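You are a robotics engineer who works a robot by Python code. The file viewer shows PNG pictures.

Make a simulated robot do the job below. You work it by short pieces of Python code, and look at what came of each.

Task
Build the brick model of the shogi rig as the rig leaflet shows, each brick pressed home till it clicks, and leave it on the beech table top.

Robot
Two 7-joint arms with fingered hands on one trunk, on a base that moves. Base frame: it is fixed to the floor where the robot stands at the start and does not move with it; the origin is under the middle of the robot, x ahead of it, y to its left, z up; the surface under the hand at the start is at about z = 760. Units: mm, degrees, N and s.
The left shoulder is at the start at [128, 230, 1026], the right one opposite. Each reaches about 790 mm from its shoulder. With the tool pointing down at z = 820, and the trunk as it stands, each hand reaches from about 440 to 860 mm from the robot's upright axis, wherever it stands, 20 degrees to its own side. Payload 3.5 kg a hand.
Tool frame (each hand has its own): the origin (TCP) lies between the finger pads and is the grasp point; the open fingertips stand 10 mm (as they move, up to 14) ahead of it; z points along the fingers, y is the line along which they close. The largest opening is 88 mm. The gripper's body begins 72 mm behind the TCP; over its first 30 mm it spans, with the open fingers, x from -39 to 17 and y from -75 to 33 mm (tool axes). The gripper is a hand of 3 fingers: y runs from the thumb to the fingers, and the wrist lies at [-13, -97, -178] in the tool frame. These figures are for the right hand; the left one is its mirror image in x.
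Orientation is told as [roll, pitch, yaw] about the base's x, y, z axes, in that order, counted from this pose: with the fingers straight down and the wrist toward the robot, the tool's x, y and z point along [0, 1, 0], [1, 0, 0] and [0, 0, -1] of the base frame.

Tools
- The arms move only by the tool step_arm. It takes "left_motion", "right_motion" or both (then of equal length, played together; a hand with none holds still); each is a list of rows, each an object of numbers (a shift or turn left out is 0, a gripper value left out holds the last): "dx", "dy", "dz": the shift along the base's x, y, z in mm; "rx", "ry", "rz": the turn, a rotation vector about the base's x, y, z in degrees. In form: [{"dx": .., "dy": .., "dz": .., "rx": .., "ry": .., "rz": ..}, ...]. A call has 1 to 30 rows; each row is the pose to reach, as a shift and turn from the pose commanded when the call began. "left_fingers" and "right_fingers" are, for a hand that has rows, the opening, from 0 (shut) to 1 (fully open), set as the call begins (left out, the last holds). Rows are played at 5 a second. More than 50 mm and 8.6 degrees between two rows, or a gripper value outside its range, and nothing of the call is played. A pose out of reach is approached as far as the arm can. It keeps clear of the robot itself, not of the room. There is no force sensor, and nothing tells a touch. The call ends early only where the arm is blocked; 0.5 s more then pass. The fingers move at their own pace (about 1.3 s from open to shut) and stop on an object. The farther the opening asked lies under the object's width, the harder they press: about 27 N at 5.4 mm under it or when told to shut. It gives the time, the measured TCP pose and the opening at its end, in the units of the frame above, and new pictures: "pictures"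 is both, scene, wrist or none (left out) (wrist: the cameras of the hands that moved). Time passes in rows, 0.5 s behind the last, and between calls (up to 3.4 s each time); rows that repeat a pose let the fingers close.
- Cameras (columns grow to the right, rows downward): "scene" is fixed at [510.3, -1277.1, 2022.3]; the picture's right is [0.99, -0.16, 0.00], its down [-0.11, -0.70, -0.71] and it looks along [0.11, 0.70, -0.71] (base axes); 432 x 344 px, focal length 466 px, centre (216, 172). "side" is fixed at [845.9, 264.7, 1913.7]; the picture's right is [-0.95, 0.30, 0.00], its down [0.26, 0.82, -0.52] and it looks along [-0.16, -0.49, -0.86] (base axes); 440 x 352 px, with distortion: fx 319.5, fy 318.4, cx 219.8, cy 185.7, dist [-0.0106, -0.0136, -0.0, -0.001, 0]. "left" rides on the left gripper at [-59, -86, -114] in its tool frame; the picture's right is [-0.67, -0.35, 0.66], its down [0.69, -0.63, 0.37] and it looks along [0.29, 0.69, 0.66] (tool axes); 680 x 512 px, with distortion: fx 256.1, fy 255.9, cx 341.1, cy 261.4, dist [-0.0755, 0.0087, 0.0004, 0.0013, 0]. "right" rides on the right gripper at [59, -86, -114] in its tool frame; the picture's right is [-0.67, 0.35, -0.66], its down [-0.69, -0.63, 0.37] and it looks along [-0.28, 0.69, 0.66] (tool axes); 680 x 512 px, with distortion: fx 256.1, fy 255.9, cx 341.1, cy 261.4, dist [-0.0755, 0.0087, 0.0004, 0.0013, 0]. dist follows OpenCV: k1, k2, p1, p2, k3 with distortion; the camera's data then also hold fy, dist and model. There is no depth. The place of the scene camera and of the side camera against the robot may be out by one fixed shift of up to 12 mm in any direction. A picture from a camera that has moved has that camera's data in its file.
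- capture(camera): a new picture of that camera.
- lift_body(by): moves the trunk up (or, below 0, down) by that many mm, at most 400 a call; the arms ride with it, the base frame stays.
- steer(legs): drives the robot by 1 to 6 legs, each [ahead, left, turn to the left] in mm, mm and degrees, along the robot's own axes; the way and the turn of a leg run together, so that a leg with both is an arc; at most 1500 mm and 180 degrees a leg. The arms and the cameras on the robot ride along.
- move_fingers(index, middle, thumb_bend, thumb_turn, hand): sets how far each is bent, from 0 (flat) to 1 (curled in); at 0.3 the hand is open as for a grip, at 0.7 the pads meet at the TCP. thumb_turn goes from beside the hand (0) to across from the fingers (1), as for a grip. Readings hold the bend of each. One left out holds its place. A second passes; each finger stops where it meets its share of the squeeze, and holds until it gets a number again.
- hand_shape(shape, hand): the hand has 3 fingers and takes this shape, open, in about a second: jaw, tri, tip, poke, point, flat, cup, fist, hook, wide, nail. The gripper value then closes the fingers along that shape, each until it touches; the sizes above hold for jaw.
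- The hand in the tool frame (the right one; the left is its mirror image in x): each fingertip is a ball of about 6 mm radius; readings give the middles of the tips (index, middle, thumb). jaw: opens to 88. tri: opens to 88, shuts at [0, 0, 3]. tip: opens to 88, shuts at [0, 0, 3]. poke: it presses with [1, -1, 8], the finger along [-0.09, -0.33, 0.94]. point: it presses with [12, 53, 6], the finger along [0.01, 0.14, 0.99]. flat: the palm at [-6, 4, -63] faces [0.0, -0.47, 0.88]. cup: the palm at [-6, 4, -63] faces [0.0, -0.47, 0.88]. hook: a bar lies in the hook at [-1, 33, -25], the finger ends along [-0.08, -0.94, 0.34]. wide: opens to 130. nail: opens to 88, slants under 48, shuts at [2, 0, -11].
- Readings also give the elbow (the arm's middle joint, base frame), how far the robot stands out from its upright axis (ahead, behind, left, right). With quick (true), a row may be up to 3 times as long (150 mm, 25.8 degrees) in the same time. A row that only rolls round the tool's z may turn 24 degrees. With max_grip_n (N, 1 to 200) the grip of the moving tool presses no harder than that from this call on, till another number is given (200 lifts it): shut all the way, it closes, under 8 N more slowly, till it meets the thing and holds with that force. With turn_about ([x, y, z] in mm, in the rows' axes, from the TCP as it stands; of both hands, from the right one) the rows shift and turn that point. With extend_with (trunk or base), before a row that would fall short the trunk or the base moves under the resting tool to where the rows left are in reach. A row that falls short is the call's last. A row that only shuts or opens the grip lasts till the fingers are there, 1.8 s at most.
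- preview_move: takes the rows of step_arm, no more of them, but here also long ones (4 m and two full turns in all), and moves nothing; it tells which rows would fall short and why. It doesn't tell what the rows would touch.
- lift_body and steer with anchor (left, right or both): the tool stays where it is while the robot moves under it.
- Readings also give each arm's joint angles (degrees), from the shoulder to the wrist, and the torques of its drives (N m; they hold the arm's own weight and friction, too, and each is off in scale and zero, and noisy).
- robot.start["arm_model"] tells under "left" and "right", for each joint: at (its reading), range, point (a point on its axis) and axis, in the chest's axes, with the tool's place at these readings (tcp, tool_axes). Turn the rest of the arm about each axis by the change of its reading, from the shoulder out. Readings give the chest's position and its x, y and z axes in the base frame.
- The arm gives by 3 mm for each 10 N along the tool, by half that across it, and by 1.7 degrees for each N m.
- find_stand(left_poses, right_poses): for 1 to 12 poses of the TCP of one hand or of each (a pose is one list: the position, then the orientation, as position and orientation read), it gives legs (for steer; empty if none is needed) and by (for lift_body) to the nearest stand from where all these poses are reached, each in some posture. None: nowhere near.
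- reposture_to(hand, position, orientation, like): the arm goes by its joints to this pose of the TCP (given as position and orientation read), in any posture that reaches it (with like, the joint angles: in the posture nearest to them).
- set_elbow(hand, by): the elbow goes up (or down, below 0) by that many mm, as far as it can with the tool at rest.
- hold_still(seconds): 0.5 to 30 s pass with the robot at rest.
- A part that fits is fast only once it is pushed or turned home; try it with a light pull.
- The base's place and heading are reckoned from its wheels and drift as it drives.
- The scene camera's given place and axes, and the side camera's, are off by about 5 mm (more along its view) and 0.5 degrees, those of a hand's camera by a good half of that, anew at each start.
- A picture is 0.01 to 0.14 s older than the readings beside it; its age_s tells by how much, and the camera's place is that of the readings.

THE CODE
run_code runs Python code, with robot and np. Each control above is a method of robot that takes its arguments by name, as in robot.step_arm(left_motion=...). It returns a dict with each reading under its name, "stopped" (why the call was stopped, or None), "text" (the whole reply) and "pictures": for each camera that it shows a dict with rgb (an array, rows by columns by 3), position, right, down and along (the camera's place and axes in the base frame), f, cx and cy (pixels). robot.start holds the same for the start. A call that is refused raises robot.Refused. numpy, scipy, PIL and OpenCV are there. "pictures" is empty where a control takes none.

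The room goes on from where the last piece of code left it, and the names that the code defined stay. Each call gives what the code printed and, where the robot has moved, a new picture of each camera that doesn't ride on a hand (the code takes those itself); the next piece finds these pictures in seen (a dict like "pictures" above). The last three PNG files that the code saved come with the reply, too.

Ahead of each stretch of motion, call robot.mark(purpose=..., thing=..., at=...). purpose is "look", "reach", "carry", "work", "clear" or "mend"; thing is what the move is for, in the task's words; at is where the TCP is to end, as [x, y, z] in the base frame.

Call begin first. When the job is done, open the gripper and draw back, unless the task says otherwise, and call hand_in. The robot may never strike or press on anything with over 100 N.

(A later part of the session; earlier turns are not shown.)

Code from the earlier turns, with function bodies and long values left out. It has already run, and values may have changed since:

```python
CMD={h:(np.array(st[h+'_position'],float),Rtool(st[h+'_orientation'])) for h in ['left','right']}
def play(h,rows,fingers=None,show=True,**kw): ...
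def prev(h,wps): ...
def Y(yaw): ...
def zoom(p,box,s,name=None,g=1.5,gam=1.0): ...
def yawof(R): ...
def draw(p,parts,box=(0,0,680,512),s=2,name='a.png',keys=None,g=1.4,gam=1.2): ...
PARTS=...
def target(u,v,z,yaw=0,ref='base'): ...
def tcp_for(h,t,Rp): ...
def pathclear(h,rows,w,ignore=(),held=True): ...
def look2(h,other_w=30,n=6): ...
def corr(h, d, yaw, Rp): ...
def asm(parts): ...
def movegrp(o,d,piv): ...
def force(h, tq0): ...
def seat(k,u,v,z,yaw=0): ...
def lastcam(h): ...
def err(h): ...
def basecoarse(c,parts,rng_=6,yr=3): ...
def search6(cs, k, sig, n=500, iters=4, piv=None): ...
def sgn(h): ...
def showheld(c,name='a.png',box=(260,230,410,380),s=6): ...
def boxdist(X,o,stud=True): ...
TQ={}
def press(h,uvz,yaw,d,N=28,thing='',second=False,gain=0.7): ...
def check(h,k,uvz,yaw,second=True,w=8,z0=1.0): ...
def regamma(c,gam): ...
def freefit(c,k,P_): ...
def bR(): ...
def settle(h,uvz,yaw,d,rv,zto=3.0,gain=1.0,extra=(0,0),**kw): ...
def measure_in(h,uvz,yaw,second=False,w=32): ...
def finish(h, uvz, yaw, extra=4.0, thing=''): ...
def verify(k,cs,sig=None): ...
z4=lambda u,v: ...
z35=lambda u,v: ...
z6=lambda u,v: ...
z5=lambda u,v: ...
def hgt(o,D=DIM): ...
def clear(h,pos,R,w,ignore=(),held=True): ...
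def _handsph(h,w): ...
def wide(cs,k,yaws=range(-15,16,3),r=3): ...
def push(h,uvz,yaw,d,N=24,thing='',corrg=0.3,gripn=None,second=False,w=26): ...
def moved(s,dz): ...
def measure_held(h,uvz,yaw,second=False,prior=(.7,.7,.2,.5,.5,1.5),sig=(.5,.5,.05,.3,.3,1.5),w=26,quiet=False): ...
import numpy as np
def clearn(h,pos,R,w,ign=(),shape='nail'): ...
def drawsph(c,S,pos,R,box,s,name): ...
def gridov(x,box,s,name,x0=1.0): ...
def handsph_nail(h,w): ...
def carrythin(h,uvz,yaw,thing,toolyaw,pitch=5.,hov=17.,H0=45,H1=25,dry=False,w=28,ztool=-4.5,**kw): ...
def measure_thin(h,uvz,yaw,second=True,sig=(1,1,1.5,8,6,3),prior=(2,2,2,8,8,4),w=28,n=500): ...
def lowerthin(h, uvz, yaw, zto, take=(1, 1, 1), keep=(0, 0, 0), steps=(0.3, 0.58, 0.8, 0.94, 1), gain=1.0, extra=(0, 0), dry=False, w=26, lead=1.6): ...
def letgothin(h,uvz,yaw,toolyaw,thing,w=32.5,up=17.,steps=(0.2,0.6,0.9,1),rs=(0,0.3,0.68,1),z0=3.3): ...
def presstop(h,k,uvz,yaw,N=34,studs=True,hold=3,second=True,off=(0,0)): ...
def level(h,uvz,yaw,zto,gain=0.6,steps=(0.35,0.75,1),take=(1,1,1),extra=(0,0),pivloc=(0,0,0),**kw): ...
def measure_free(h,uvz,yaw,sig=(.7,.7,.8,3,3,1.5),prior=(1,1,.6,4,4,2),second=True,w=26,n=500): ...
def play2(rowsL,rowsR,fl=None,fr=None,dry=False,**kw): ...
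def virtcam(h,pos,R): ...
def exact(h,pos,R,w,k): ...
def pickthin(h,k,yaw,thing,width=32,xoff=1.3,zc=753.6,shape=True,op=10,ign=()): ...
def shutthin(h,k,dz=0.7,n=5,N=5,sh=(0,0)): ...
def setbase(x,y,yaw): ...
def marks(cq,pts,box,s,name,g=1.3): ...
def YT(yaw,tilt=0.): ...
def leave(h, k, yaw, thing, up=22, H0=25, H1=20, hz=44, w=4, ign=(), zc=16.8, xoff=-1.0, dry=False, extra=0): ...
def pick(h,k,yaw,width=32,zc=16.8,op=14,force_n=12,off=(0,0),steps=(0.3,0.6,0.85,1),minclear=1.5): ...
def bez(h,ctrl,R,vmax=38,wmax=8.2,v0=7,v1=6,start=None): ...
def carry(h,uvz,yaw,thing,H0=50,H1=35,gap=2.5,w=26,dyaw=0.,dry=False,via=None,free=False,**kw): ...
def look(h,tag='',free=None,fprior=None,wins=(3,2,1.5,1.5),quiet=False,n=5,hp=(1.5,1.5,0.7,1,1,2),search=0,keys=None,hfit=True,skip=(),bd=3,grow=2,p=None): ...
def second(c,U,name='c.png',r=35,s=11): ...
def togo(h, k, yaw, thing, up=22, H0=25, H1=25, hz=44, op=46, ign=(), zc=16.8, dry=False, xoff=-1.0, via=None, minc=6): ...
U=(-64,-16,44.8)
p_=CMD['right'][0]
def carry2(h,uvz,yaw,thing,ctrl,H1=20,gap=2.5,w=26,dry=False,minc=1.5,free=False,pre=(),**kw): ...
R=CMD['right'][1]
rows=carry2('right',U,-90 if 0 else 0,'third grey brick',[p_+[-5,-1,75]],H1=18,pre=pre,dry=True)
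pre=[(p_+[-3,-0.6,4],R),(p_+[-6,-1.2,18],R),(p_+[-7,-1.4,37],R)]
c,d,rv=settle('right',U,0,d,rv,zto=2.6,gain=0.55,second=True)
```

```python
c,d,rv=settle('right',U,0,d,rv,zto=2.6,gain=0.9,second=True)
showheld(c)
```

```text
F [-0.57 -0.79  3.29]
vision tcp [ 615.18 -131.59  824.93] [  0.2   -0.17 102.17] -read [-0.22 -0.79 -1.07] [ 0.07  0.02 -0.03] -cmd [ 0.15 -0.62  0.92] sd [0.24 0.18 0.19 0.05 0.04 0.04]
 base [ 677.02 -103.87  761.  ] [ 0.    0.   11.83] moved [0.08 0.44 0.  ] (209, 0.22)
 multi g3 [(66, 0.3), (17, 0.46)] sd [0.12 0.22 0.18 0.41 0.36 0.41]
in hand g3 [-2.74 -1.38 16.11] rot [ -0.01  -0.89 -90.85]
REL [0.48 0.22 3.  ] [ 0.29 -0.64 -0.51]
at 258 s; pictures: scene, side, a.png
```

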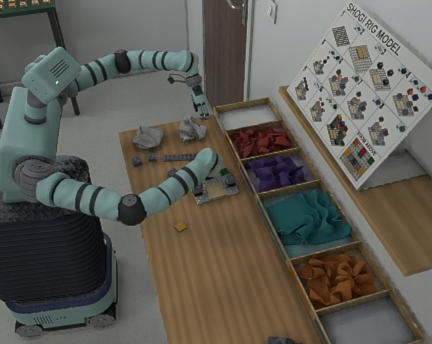

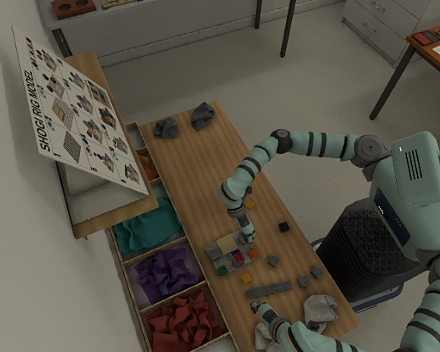

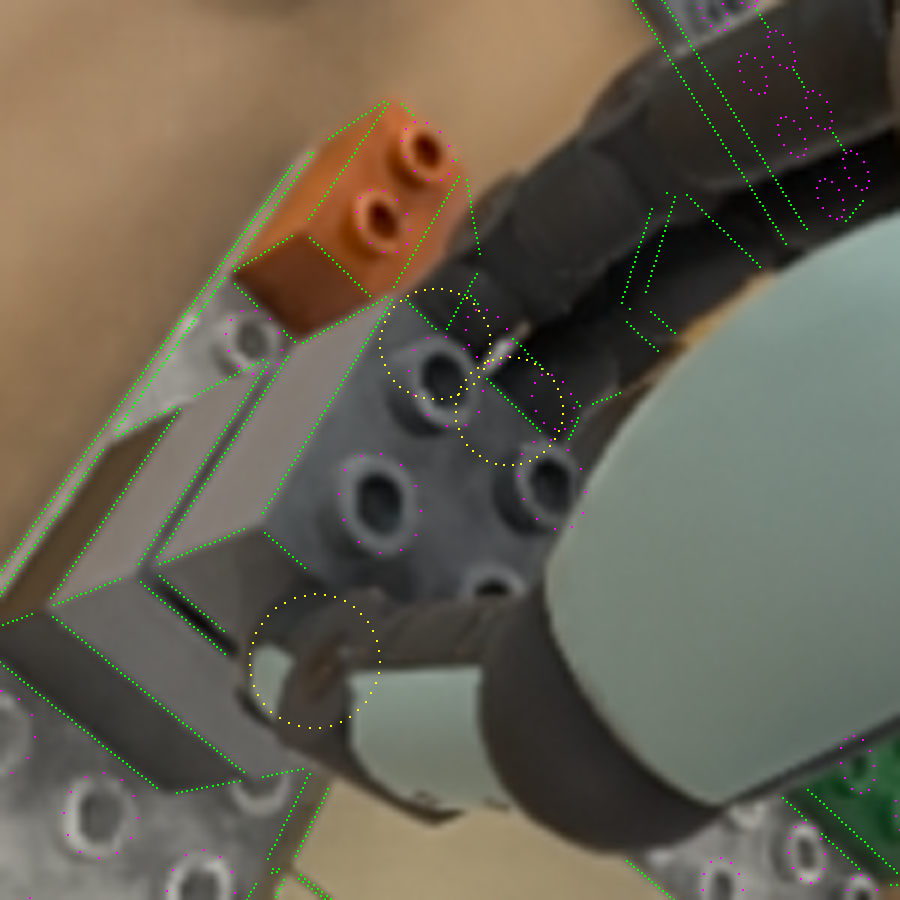

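```python
c,d,rv=push('right',U,0,d,30,'third grey brick',gripn=18,corrg=0.0,second=True)
showheld(c);q=look2('right',30);c['second']=q;second(c,U)
```

```text
F [ 0.63 -0.79 24.14] [[4.6, 16.8, 2.8], [-8.4, 17.4, 2.3], [-0.3, -20.7, 2.0]]
vision tcp [ 614.83 -130.98  819.95] [ -0.13  -0.15 102.12] -read [ 0.53  0.22 -0.65] [ 0.16  0.   -0.08] -cmd [-0.2  -0.02  9.13] sd [0.28 0.19 0.2  0.05 0.04 0.05]
 base [ 677.07 -103.85  761.  ] [ 0.    0.   11.81] moved [0.05 0.02 0.  ] (217, 0.21)
 multi g3 [(48, 0.19), (14, 0.21)] sd [0.25 0.49 0.46 0.75 0.67 0.41]
in hand g3 [-2.42 -2.18 14.51] rot [ -0.43   0.86 -90.26]
 multi g3 [(49, 0.17), (14, 0.17)] sd [0.05 0.05 0.26 0.58 0.33 0.1 ]
REL free [-0.02  0.04 -0.36] [-0.42  0.66  0.05]  centred [ 0.    0.   -0.31] [-0.32  0.62 -0.  ]
at 260 s; pictures: scene, side, a.png, c.png
```

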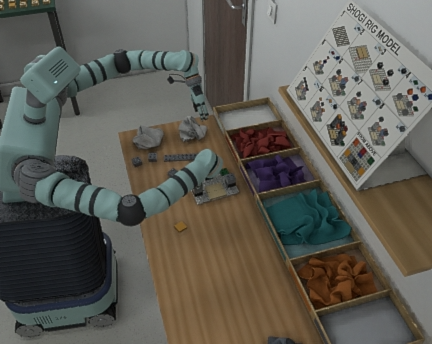

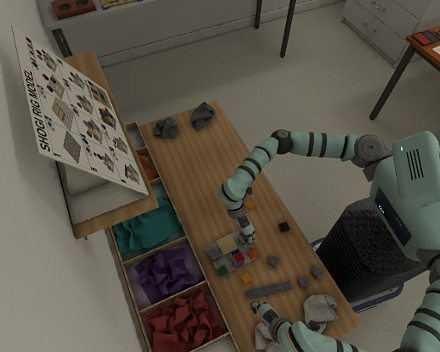

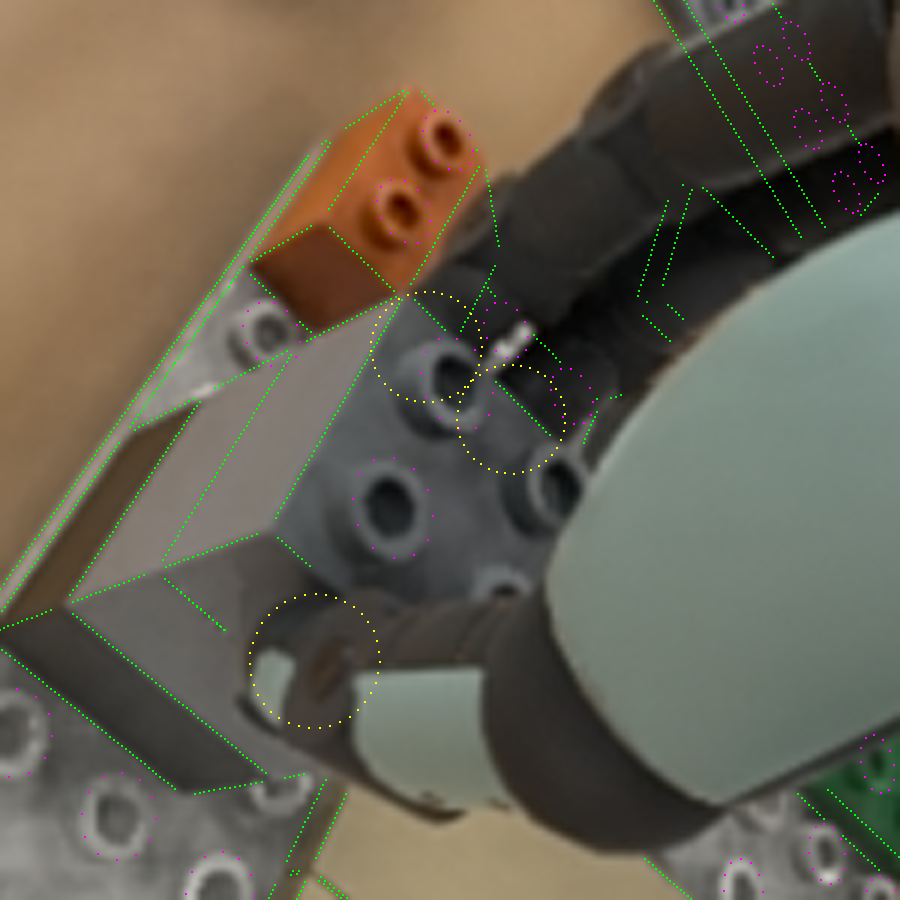

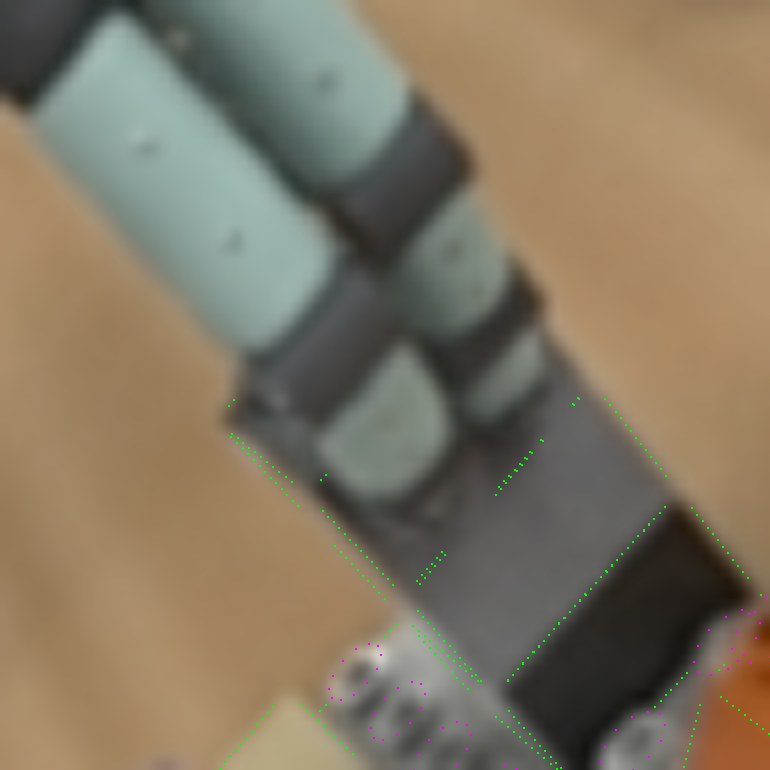

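```python
finish('right',U,0,extra=2.5)
c=togo('right','g4',yawof(PARTS['g4']['R']),'fourth grey brick',up=25,H0=12,H1=30,hz=44,op=46,ign=('g3',),via=[(565,-95,858)])
draw(c,PARTS,(150,120,450,420),3,'a.png')
```

```text
F [1.4  0.75 5.98]
clear [(26.4, 'g1'), (30.1, 'g1'), (31.7, 'g1'), (34.2, 'g1'), (39.6, 'g1'), (45.3, 'orange'), (41.9, 'g4'), (32.9, 'g4'), (24.6, 'g4'), (17.9, 'g4'), (15.0, 'g4')] at grip (43.7, 'beam')
every row is in reach 14
right t 265.1 at [540.7 -21.3 804.4] [0.0, -0.2, 39.0] err [ 0.47  1.2  -0.6 ] [ 0.13 -0.16 -0.03] w 45.7
vision tcp [540.88 -21.84 805.  ] [-0.03 -0.23 38.9 ] -read [ 0.18 -0.54  0.6 ] [-0.01 -0.04 -0.1 ] -cmd [ 0.65  0.65 -0.  ] sd [0.23 0.2  0.2  0.06 0.06 0.05]
 base [ 676.6  -103.88  761.  ] [ 0.    0.   11.85] moved [-0.47 -0.03  0.  ] (128, 0.42)
g4 [540.74 -23.22 761.  ] 39.17216663726226 (83, 0.19)
at 265 s; pictures: scene, side, a.png
```

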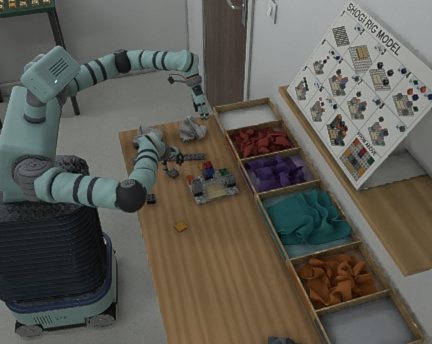

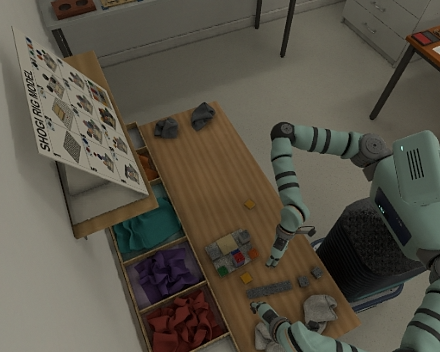

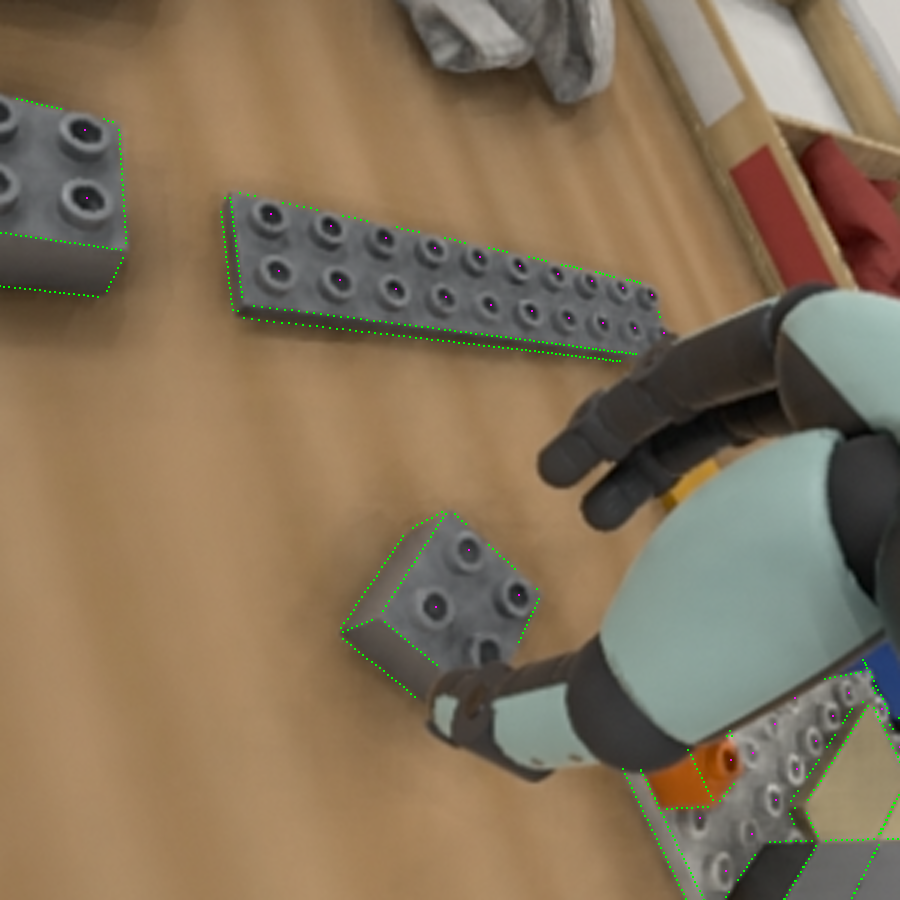

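```python
c=pick('right','g4',yawof(PARTS['g4']['R']),zc=16.0)
U=(64,-16,44.8);p_=CMD['right'][0]
c,d,rv=carry2('right',U,0,'fourth grey brick',[p_+[0,0,105],(620,-60,905),(720,-100,885)],H1=35,second=True,minc=2)
showheld(c);second(c,U)
```

```text
clear (43.4, 'beam')
right t 267.9 at [540.2 -21.9 775.5] [0.0, -0.2, 39.1] err [ 0.49  0.93 -1.2 ] [ 0.13 -0.16 -0.07] w 26.6
[[5.2, 18.1, 3.1], [-9.3, 17.4, 3.2], [-0.6, -21.0, 1.1]]
vision tcp [539.76 -22.83 776.06] [-0.03 -0.24 38.94] -read [-0.44 -0.93  0.56] [ 0.01 -0.05 -0.16] -cmd [ 0.05  0.   -0.64] sd [0.21 0.18 0.19 0.06 0.06 0.05]
 base [ 676.42 -103.8   761.  ] [ 0.    0.   11.87] moved [-0.18  0.07  0.  ] (131, 0.48)
 held fit {'g4': (66, 0.23)} {'g4': array([0.17, 0.14, 0.52])}
in hand g4 [-1.49 -1.65 15.05] rot [0.03 0.24 1.02]
clear [(38.0, 'orange'), (35.9, 'orange'), (34.0, 'orange'), (48.0, 'orange'), (38.6, 'red'), (30.3, 'red'), (31.8, 'red'), (27.9, 'red'), (26.4, 'blue3'), (25.9, 'g2'), (12.2, 'g2'), (6.5, 'g2'), (3.7, 'g2'), (2.5, 'g2')] every row is in reach 14
right t 270.8 at [ 745.1 -103.7  828.7] [0.0, -0.3, 11.0] err [1.48 0.83 0.94] [ 0.04 -0.05  0.15] w 25.8
vision tcp [ 744.19 -103.04  828.43] [-0.08 -0.32 11.02] -read [-0.91  0.66 -0.27] [-0.08 -0.03  0.02] -cmd [0.58 1.49 0.68] sd [0.21 0.15 0.07 0.04 0.04 0.13]
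 base [ 676.45 -103.37  761.  ] [ 0.    0.   12.03] moved [0.03 0.43 0.  ] (122, 0.34)
 multi g4 [(65, 0.23), (17, 0.2)] sd [0.22 0.13 0.18 0.35 0.43 0.48]
in hand g4 [-0.82 -1.67 15.12] rot [0.07 0.32 0.18]
REL [0.72 1.4  7.51] [-0.01 -0.01 -0.82]
at 271 s; pictures: scene, side, a.png, c.png
```

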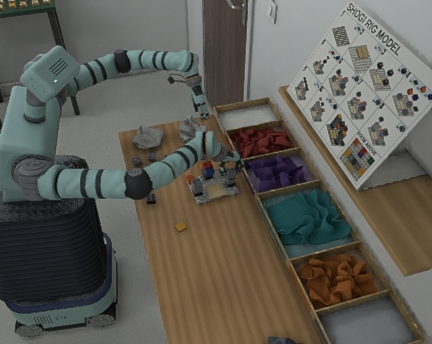

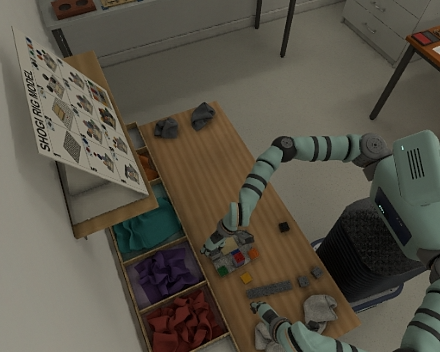

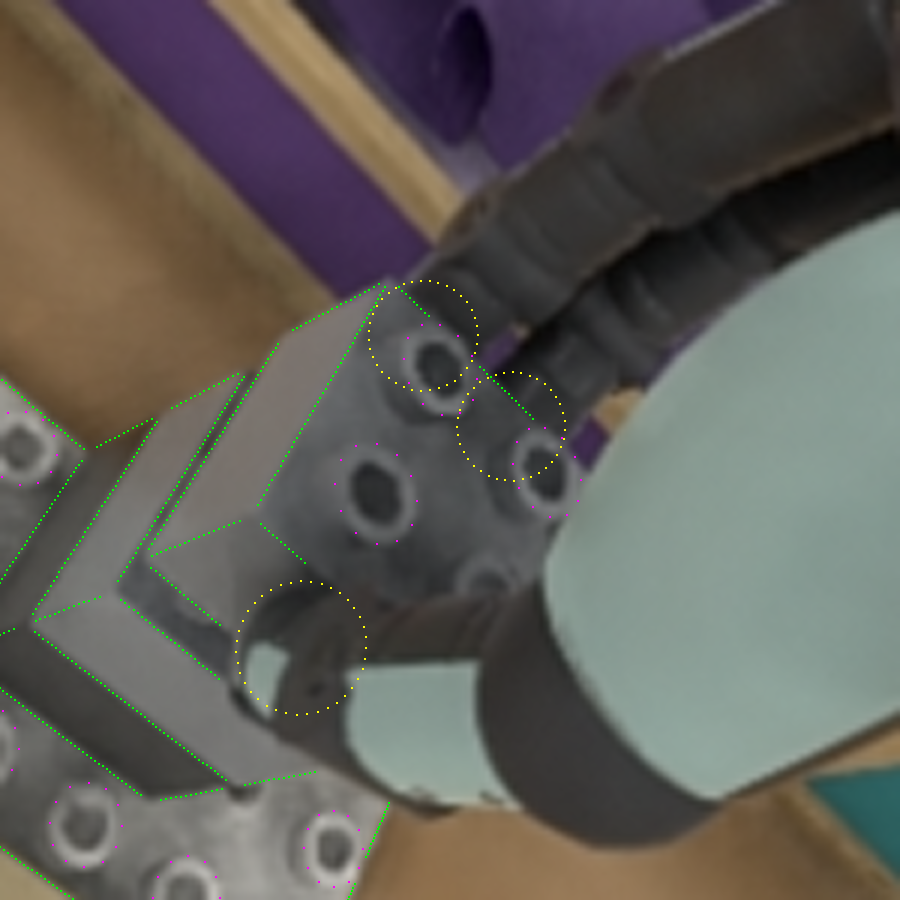

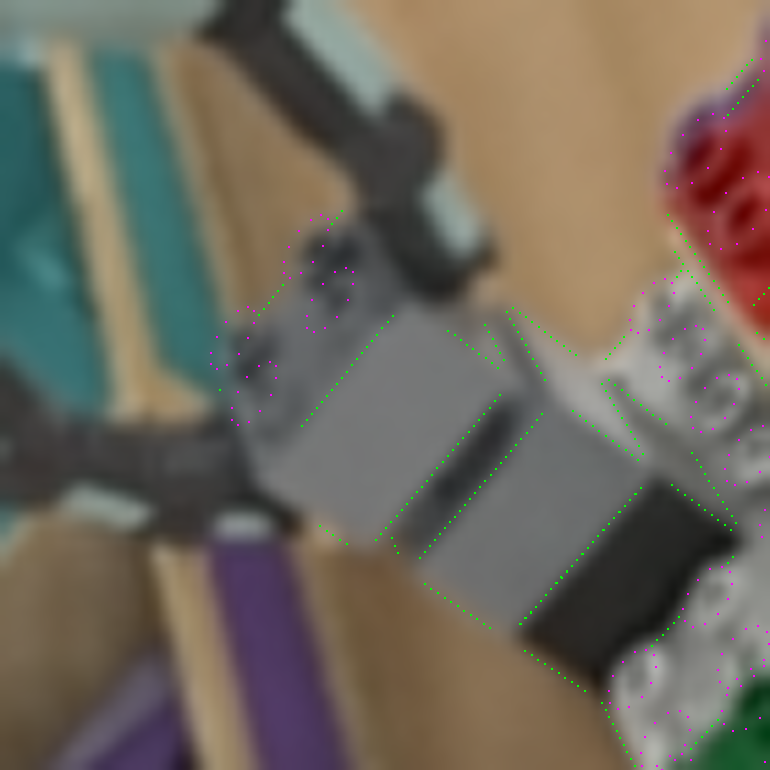

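```python
c,d,rv=settle('right',U,0,np.array([0.6,0.65,d[2]]),rv,zto=2.6,gain=1.0,second=True)
showheld(c)
```

```text
F [-3.44 -1.01  6.  ]
vision tcp [ 742.77 -104.18  824.72] [-0.1  -0.34 11.43] -read [0.17 0.52 0.22] [ 0.01 -0.04  0.03] -cmd [-0.38  1.09  1.86] sd [0.21 0.15 0.07 0.03 0.04 0.13]
 base [ 676.2  -103.43  761.  ] [ 0.    0.   11.89] moved [-0.25 -0.06  0.  ] (114, 0.38)
 multi g4 [(66, 0.34), (17, 0.22)] sd [0.22 0.13 0.18 0.36 0.43 0.48]
in hand g4 [-1.17 -1.29 15.13] rot [-0.25 -0.11  0.5 ]
REL [-0.22  0.38  3.78] [-0.25 -0.51  0.04]
at 272 s; pictures: scene, side, a.png
```

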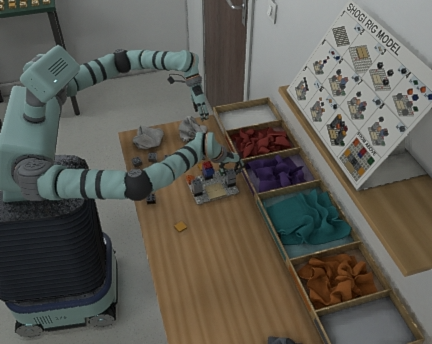

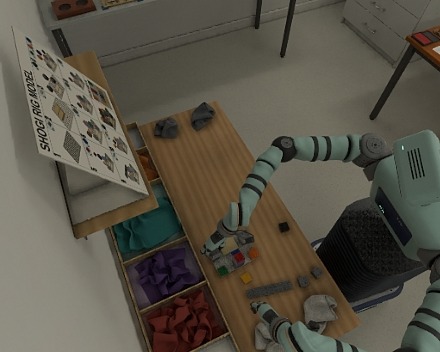

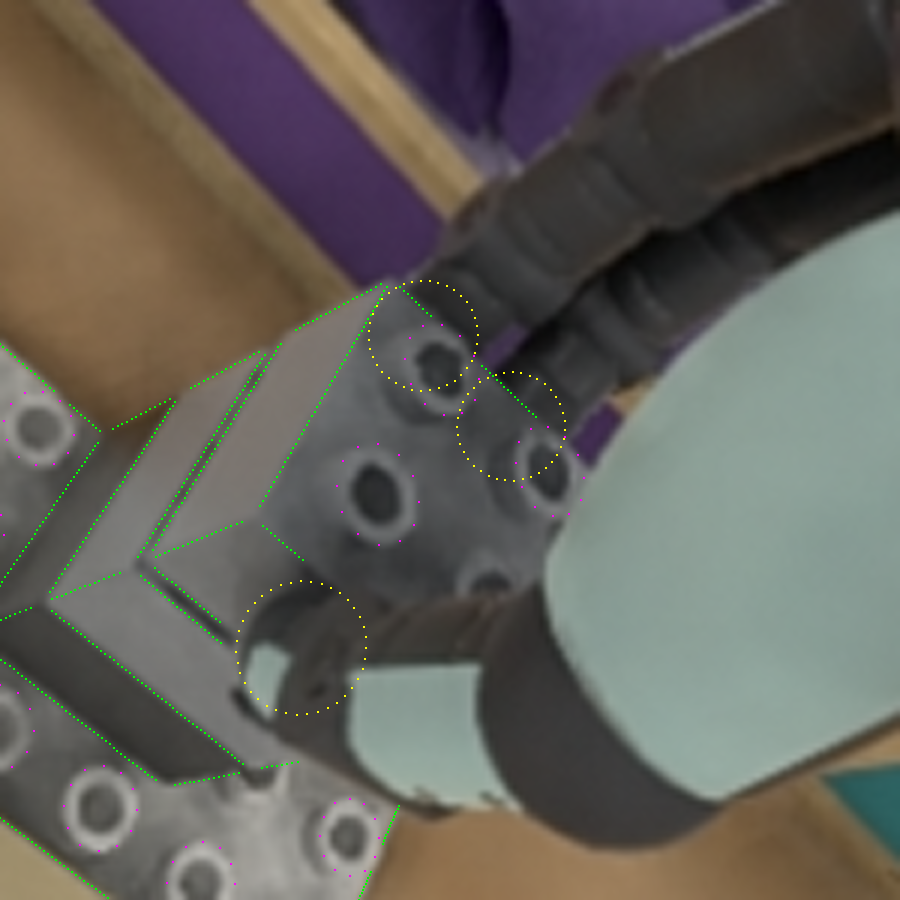

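```python
c,d,rv=settle('right',U,0,d,rv,zto=3.9,gain=1.3,second=True)
showheld(c)
```

```text
F [-1.2   1.37  5.45]
vision tcp [ 743.1  -104.56  824.46] [-0.07 -0.38 11.61] -read [0.4  0.64 0.16] [-0.05 -0.1   0.01] -cmd [-0.44  1.13  1.49] sd [0.21 0.15 0.07 0.03 0.04 0.13]
 base [ 676.44 -103.41  761.  ] [ 0.    0.   12.01] moved [0.24 0.03 0.  ] (114, 0.35)
 multi g4 [(64, 0.23), (19, 0.51)] sd [0.22 0.13 0.18 0.36 0.43 0.5 ]
in hand g4 [-0.96 -1.24 15.08] rot [ 0.03 -0.34  0.71]
REL [-0.19  0.04  3.57] [ 0.1  -0.72  0.3 ]
at 273 s; pictures: scene, side, a.png
```

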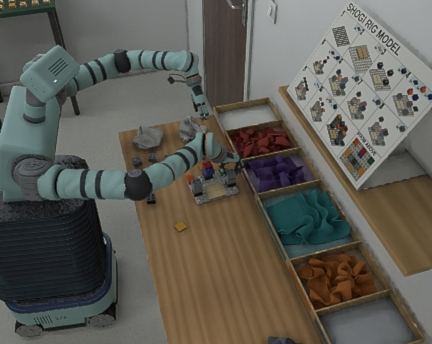

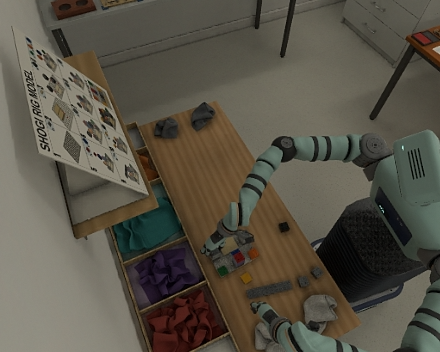

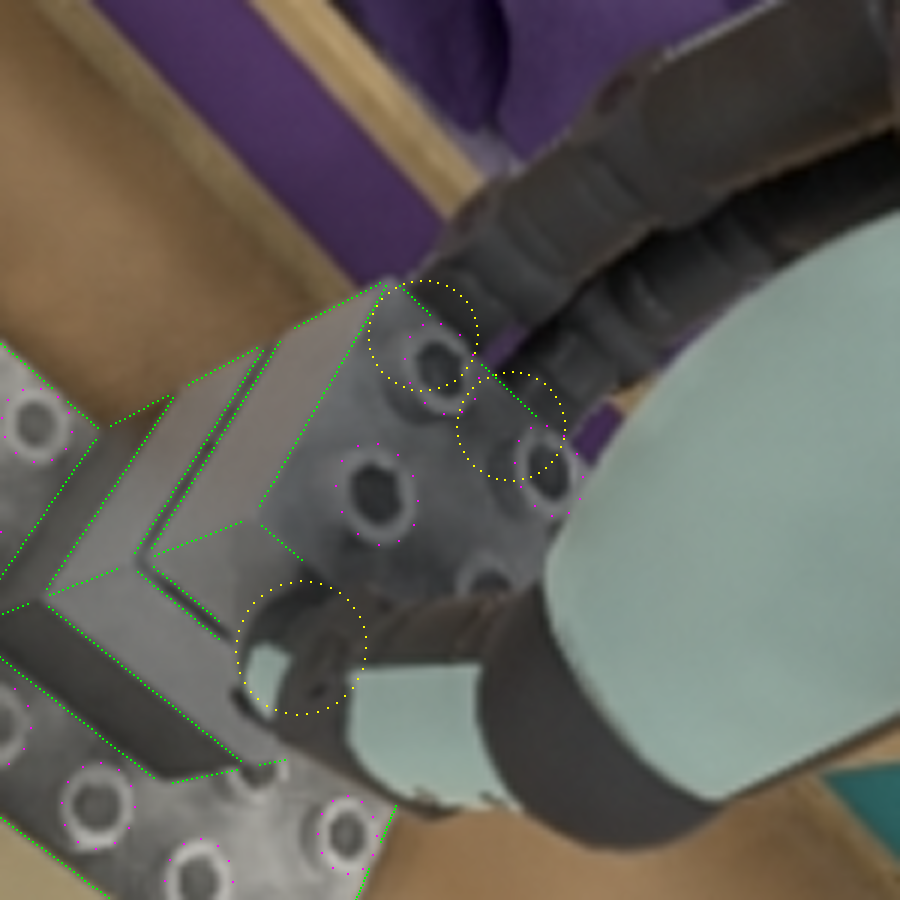

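```python
h='right';p_,R=CMD[h]
robot.mark(purpose='work',thing='fourth grey brick',at=[743.2,-104.6,821.])
play(h,[(p_+[0.15,0,-1.2],R),(p_+[0.2,0,-3.0],R),(p_+[0.2,0,-4.2],R)],max_grip_n=18,show=False);print(force(h,TQ[h]))
c,d,rv=measure_in(h,U,0,True,26)
showheld(c)
```

```text
[-0.99  2.16 13.93]
vision tcp [ 743.03 -104.69  822.68] [-0.05 -0.42 11.53] -read [-0.47  1.01  0.18] [-0.02 -0.13  0.03] -cmd [-0.7  1.   3.9] sd [0.21 0.15 0.07 0.03 0.04 0.13]
 base [ 675.56 -103.59  761.  ] [ 0.   0.  11.9] moved [-0.88 -0.18  0.  ] (112, 0.41)
 multi g4 [(65, 0.26), (15, 0.43)] sd [0.41 0.17 0.46 0.51 0.75 0.47]
in hand g4 [-1.22 -1.62 14.18] rot [0.41 0.2  0.57]
 multi g4 [(65, 0.38), (15, 0.19)] sd [0.05 0.05 0.25 0.36 0.68 0.1 ]
REL free [ 0.27 -0.2   2.68] [ 0.4  -0.13  0.21]  centred [-0.   -0.01  2.95] [0.57 0.04 0.01]
at 274 s; pictures: scene, side, a.png
```

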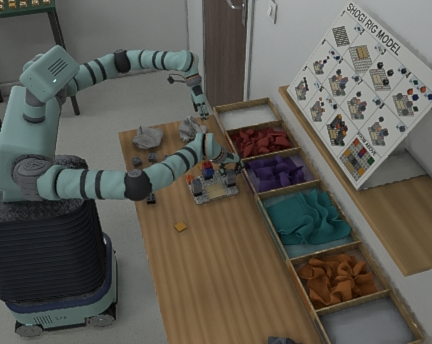

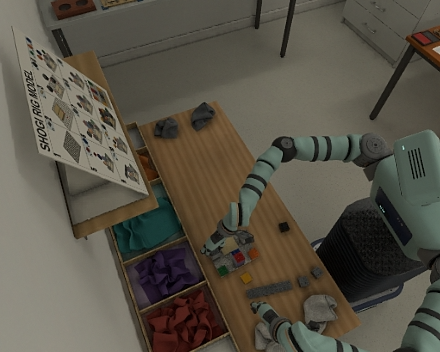

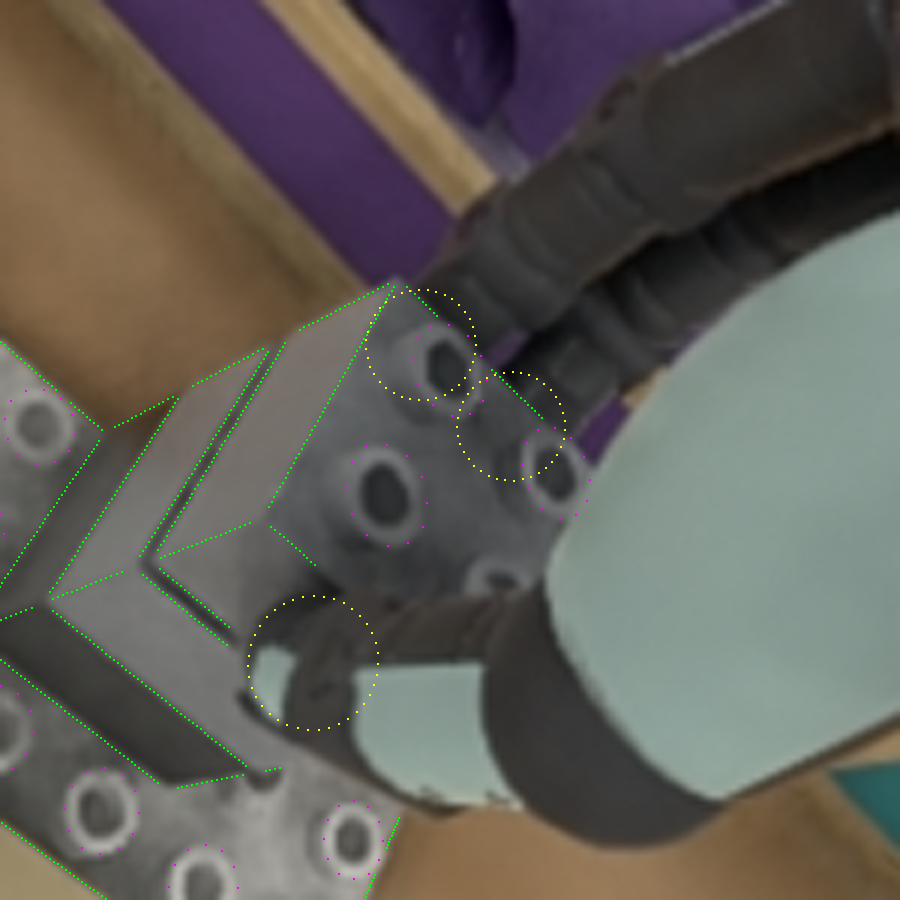

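```python
c,d,rv=push('right',U,0,d,31,'fourth grey brick',gripn=18,corrg=0.0,second=True)
showheld(c)
```

```text
F [ 0.43  2.2  30.5 ] [[4.8, 17.4, 3.9], [-9.3, 17.4, 3.2], [-0.4, -20.5, 2.1]]
vision tcp [ 742.86 -104.13  818.45] [-0.03 -0.66 11.5 ] -read [0.36 0.77 1.05] [-0.04  0.04 -0.  ] -cmd [-0.87  1.56  9.89] sd [0.2  0.14 0.07 0.03 0.04 0.13]
 base [ 675.67 -103.58  761.  ] [ 0.    0.   11.96] moved [0.11 0.01 0.  ] (109, 0.43)
 multi g4 [(54, 0.28), (14, 0.33)] sd [0.58 0.29 0.59 0.71 0.85 0.48]
in hand g4 [-1.36 -1.89 12.51] rot [0.25 0.41 0.71]
 multi g4 [(55, 0.29), (13, 0.3)] sd [0.05 0.05 0.29 0.34 0.76 0.1 ]
REL free [-0.14  0.19  0.12] [ 0.27 -0.2   0.25]  centred [-0.    0.   -0.06] [-0.02 -0.12  0.01]
at 275 s; pictures: scene, side, a.png
```

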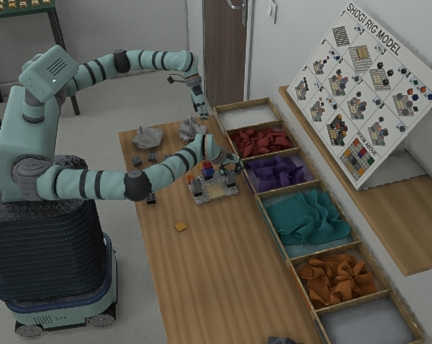

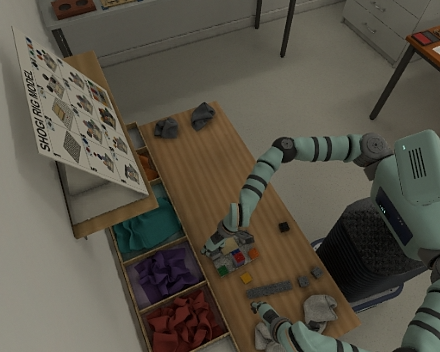

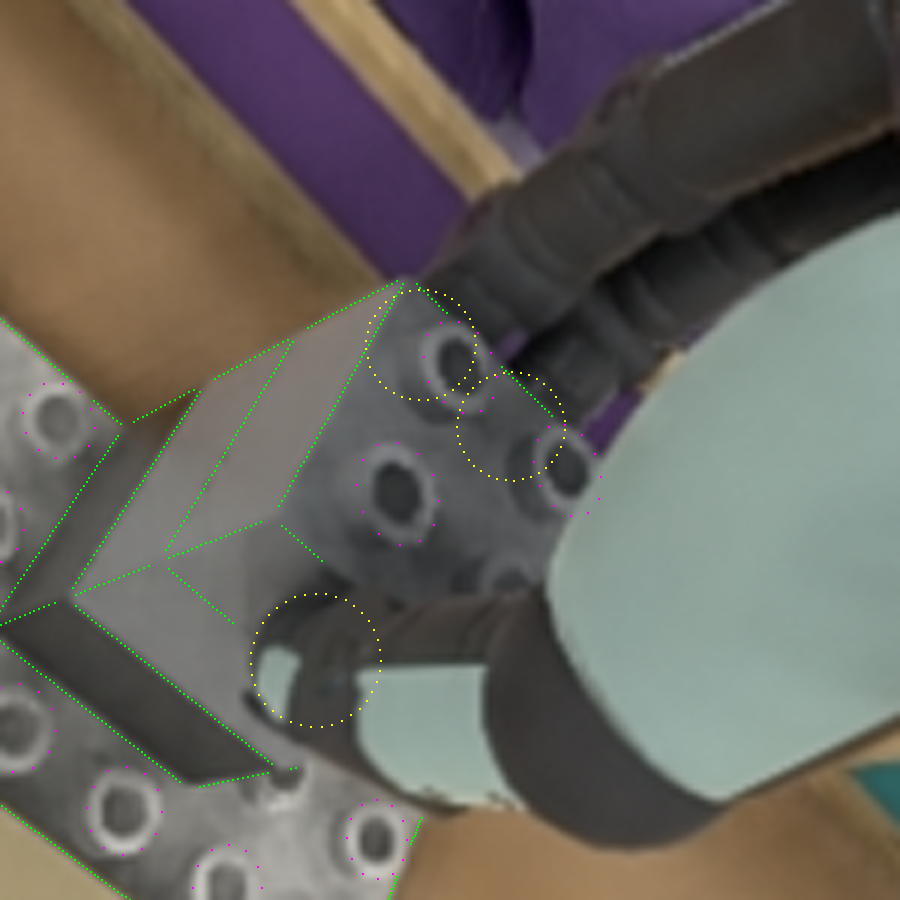

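```python
finish('right',U,0,extra=0)
rows=togo('right','g5',yawof(PARTS['g5']['R']),'fifth grey brick',up=26,H0=30,H1=45,hz=46,op=44,ign=('g4',),via=[(690,-70,885),(540,30,870)],dry=True)
o=PARTS['g5'];Rg=Y(yawof(o['R']));g=o['t']-Rg@[-1,0,0]+[0,0,16]
print([clear('right',g+[0,0,dz],Rg,w,('g5',),False) for w,dz in((44,0),(40,0),(26,0),(44,10),(44,20))])
print(prev('right',[rows[5],rows[10],rows[-1],(g,Rg)]))
play2([CMD['left']],rows,dry=True)
```

```text
F [-0.37  1.64  7.36]
clear [(25.5, 'g2'), (33.5, 'blue3'), (28.6, 'blue3'), (25.2, 'red'), (28.7, 'red'), (27.0, 'red'), (35.9, 'red'), (62.3, 'red'), (77.9, 'g5'), (57.1, 'g5'), (44.4, 'g5'), (31.3, 'g5'), (20.8, 'g5'), (16.1, 'g5')] at grip (8.0, 'g6')
every row is in reach 17
[(7.6, 'g6'), (8.5, 'g6'), (11.6, 'g6'), (11.7, 'g6'), (15.9, 'g6')]
every row is in reach
hands apart [154, 154, 155, 158, 157, 149, 138, 132, 124, 110, 106, 111, 126, 143, 157, 160, 162]
every row is in reach
left fingertips at the last pose, as now bent (base frame): [[675.0, 132.0, 888.0], [688.0, 136.0, 889.0], [661.0, 191.0, 888.0]]
right fingertips at the last pose, as now bent (base frame): [[486.0, 82.0, 803.0], [486.0, 68.0, 804.0], [448.0, 80.0, 805.0]] 17
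at 276 s; pictures: scene, side
```

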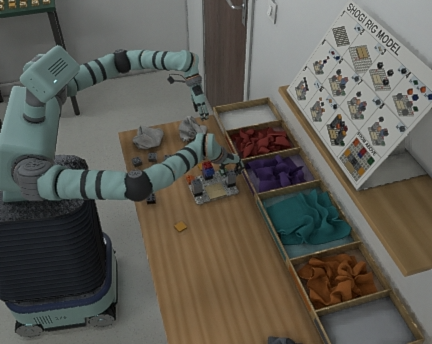

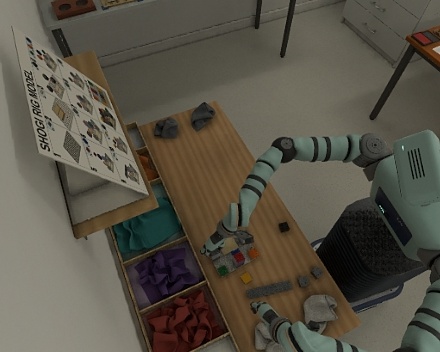

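```python
c=togo('right','g5',yawof(PARTS['g5']['R']),'fifth grey brick',up=26,H0=30,H1=45,hz=46,op=44,ign=('g4',),via=[(690,-70,885),(540,30,870)])
draw(c,PARTS,(150,120,480,450),3,'a.png')
cL=look('left','parked');verify('g4',[cL]);verify('g3',[cL]);zoom(cL,(260,40,440,220),5,'b.png')
```

```text
clear [(25.5, 'g2'), (33.5, 'blue3'), (28.6, 'blue3'), (25.2, 'red'), (28.7, 'red'), (27.0, 'red'), (35.9, 'red'), (62.3, 'red'), (77.9, 'g5'), (57.1, 'g5'), (44.4, 'g5'), (31.3, 'g5'), (20.8, 'g5'), (16.1, 'g5')] at grip (8.0, 'g6')
every row is in reach 17
right t 281.2 at [468.   78.9 805.4] [-0.1, -0.2, -4.6] err [-1.07  0.73 -1.6 ] [-0.12 -0.19 -0.13] w 43.3
vision tcp [468.63  77.87 806.18] [-0.13 -0.23 -4.65] -read [ 0.63 -1.03  0.78] [-0.03 -0.02 -0.05] -cmd [-0.44 -0.31 -0.82] sd [0.21 0.16 0.29 0.05 0.07 0.04]
 base [ 675.65 -103.63  761.  ] [ 0.    0.   11.94] moved [-0.02 -0.05  0.  ] None
g5 [469.01  77.29 761.  ] -4.502422652093737 (82, 0.32)
vision tcp [668.71 162.49 890.21] [  3.9   -0.16 -71.87] -read [-1.69 -0.21  0.31] [ 0.23  0.08 -0.07] -cmd [-1.29  2.49  0.21] sd [0.33 0.17 0.28 0.05 0.06 0.04]
 base [ 676.08 -104.56  761.  ] [ 0.    0.   11.91] moved [ 0.43 -0.93  0.  ] (128, 0.7)
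 multi g4 [(25, 0.15)] sd [0.05 0.05 0.71 1.49 1.62 0.1 ]
seat of g4 [-0.  -0.  -0.3] [ 0.36 -0.29  0.  ]
 multi g3 [(26, 0.29)] sd [0.05 0.05 0.57 1.37 1.15 0.1 ]
seat of g3 [ 0.   -0.   -0.02] [ 0.71  0.93 -0.  ]
at 281 s; pictures: scene, side, a.png, b.png
```

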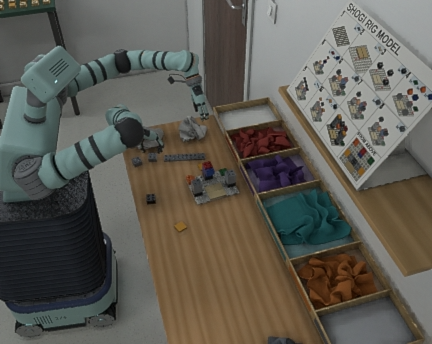

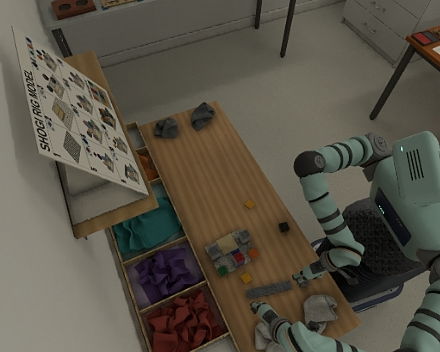

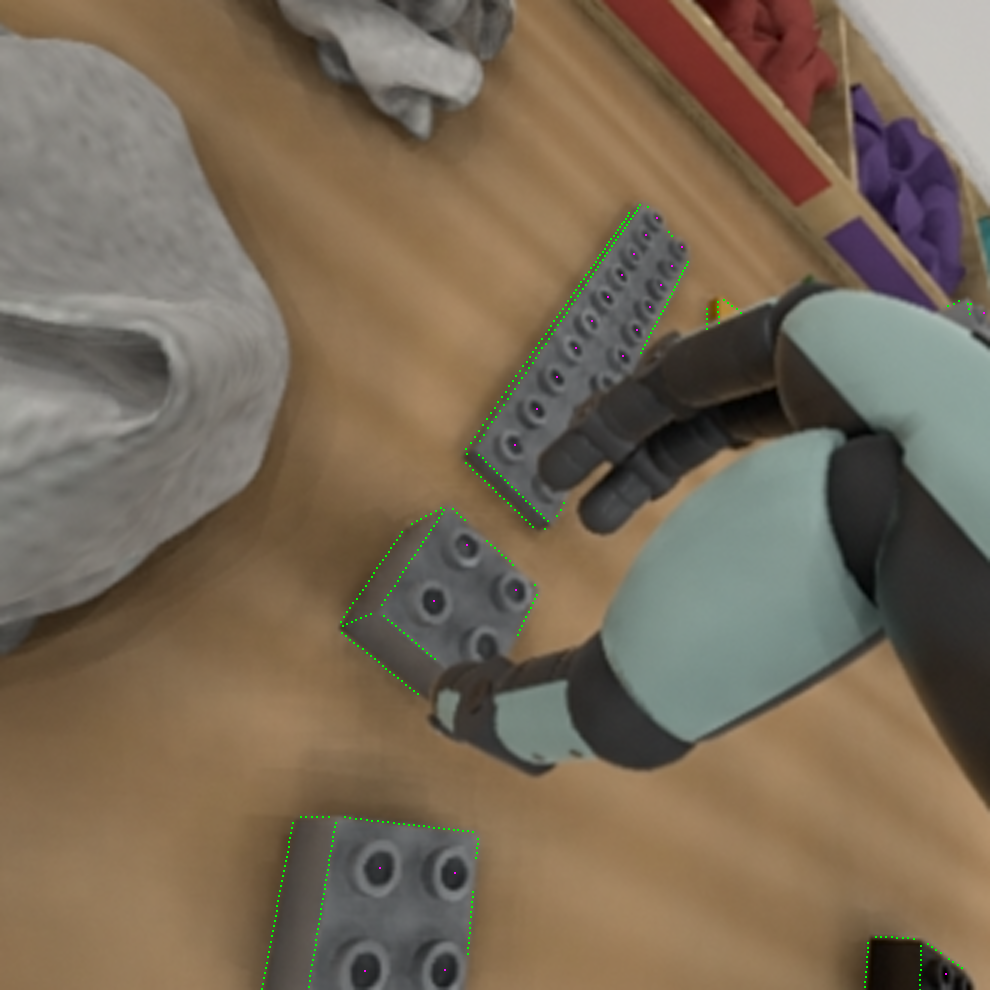

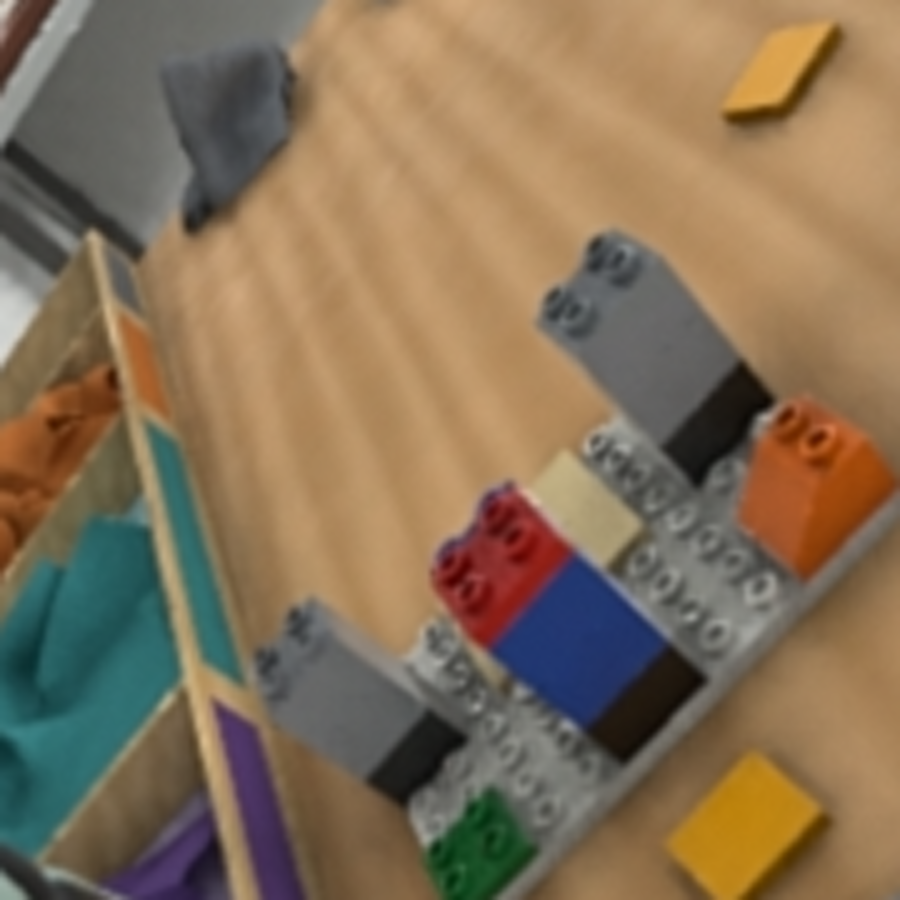

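```python
setbase(675.9,-103.6,11.94)
c=pick('right','g5',yawof(PARTS['g5']['R']),zc=16.3,op=12)
U=(64,-16,64.0);p_=CMD['right'][0]
c,d,rv=carry2('right',U,0,'fifth grey brick',[p_+[0,0,85],(570,0,895),(710,-90,895)],H1=28,second=True,minc=2)
showheld(c);second(c,U)
```

```text
clear (7.8, 'g6')
right t 283.8 at [469.2  76.3 775.6] [-0.1, -0.2, -4.6] err [-0.16 -2.17 -1.4 ] [-0.12 -0.19 -0.1 ] w 27.3
[[5.6, 20.8, 3.4], [-9.0, 19.6, 2.6], [-0.1, -19.7, 3.0]]
vision tcp [468.28  76.28 775.77] [-0.05 -0.13 -4.63] -read [-0.92 -0.02  0.17] [ 0.06  0.07 -0.03] -cmd [-1.08 -2.19 -1.23] sd [0.14 0.13 0.27 0.05 0.05 0.03]
 base [ 675.92 -103.75  761.  ] [ 0.    0.   11.98] moved [ 0.02 -0.15  0.  ] (6, 0.17)
 held fit {'g5': (69, 0.37)} {'g5': array([0.15, 0.15, 0.63])}
in hand g5 [ 1.36  0.26 14.77] rot [ 0.04  0.13 -2.28]
clear [(15.6, 'g6'), (26.2, 'g6'), (37.8, 'beam'), (58.3, 'beam'), (73.9, 'beam'), (76.7, 'red'), (48.6, 'red'), (31.8, 'red'), (33.1, 'red'), (31.7, 'red'), (30.0, 'red'), (23.9, 'g4'), (12.3, 'g4'), (6.5, 'g4'), (3.7, 'g4'), (2.5, 'g4')] every row is in reach 16
right t 287.9 at [ 741.7 -108.5  848.5] [-0.1, -0.3, 14.1] err [-0.2  -1.    1.83] [-0.01 -0.18 -0.16] w 26.8
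vision tcp [ 740.28 -107.75  847.86] [-0.12 -0.18 14.14] -read [-1.42  0.75 -0.64] [-0.05  0.11  0.04] -cmd [-1.62 -0.25  1.2 ] sd [0.23 0.2  0.09 0.04 0.04 0.09]
 base [ 676.18 -103.83  761.  ] [ 0.    0.   12.03] moved [ 0.25 -0.08  0.  ] (137, 0.45)
 multi g5 [(65, 0.18), (21, 0.43)] sd [0.21 0.12 0.18 0.35 0.43 0.48]
in hand g5 [ 1.55 -0.02 14.63] rot [ 0.28 -0.12 -2.3 ]
REL [-2.15  0.32  8.23] [ 0.23 -0.27 -0.19]
at 288 s; pictures: scene, side, a.png, c.png
```

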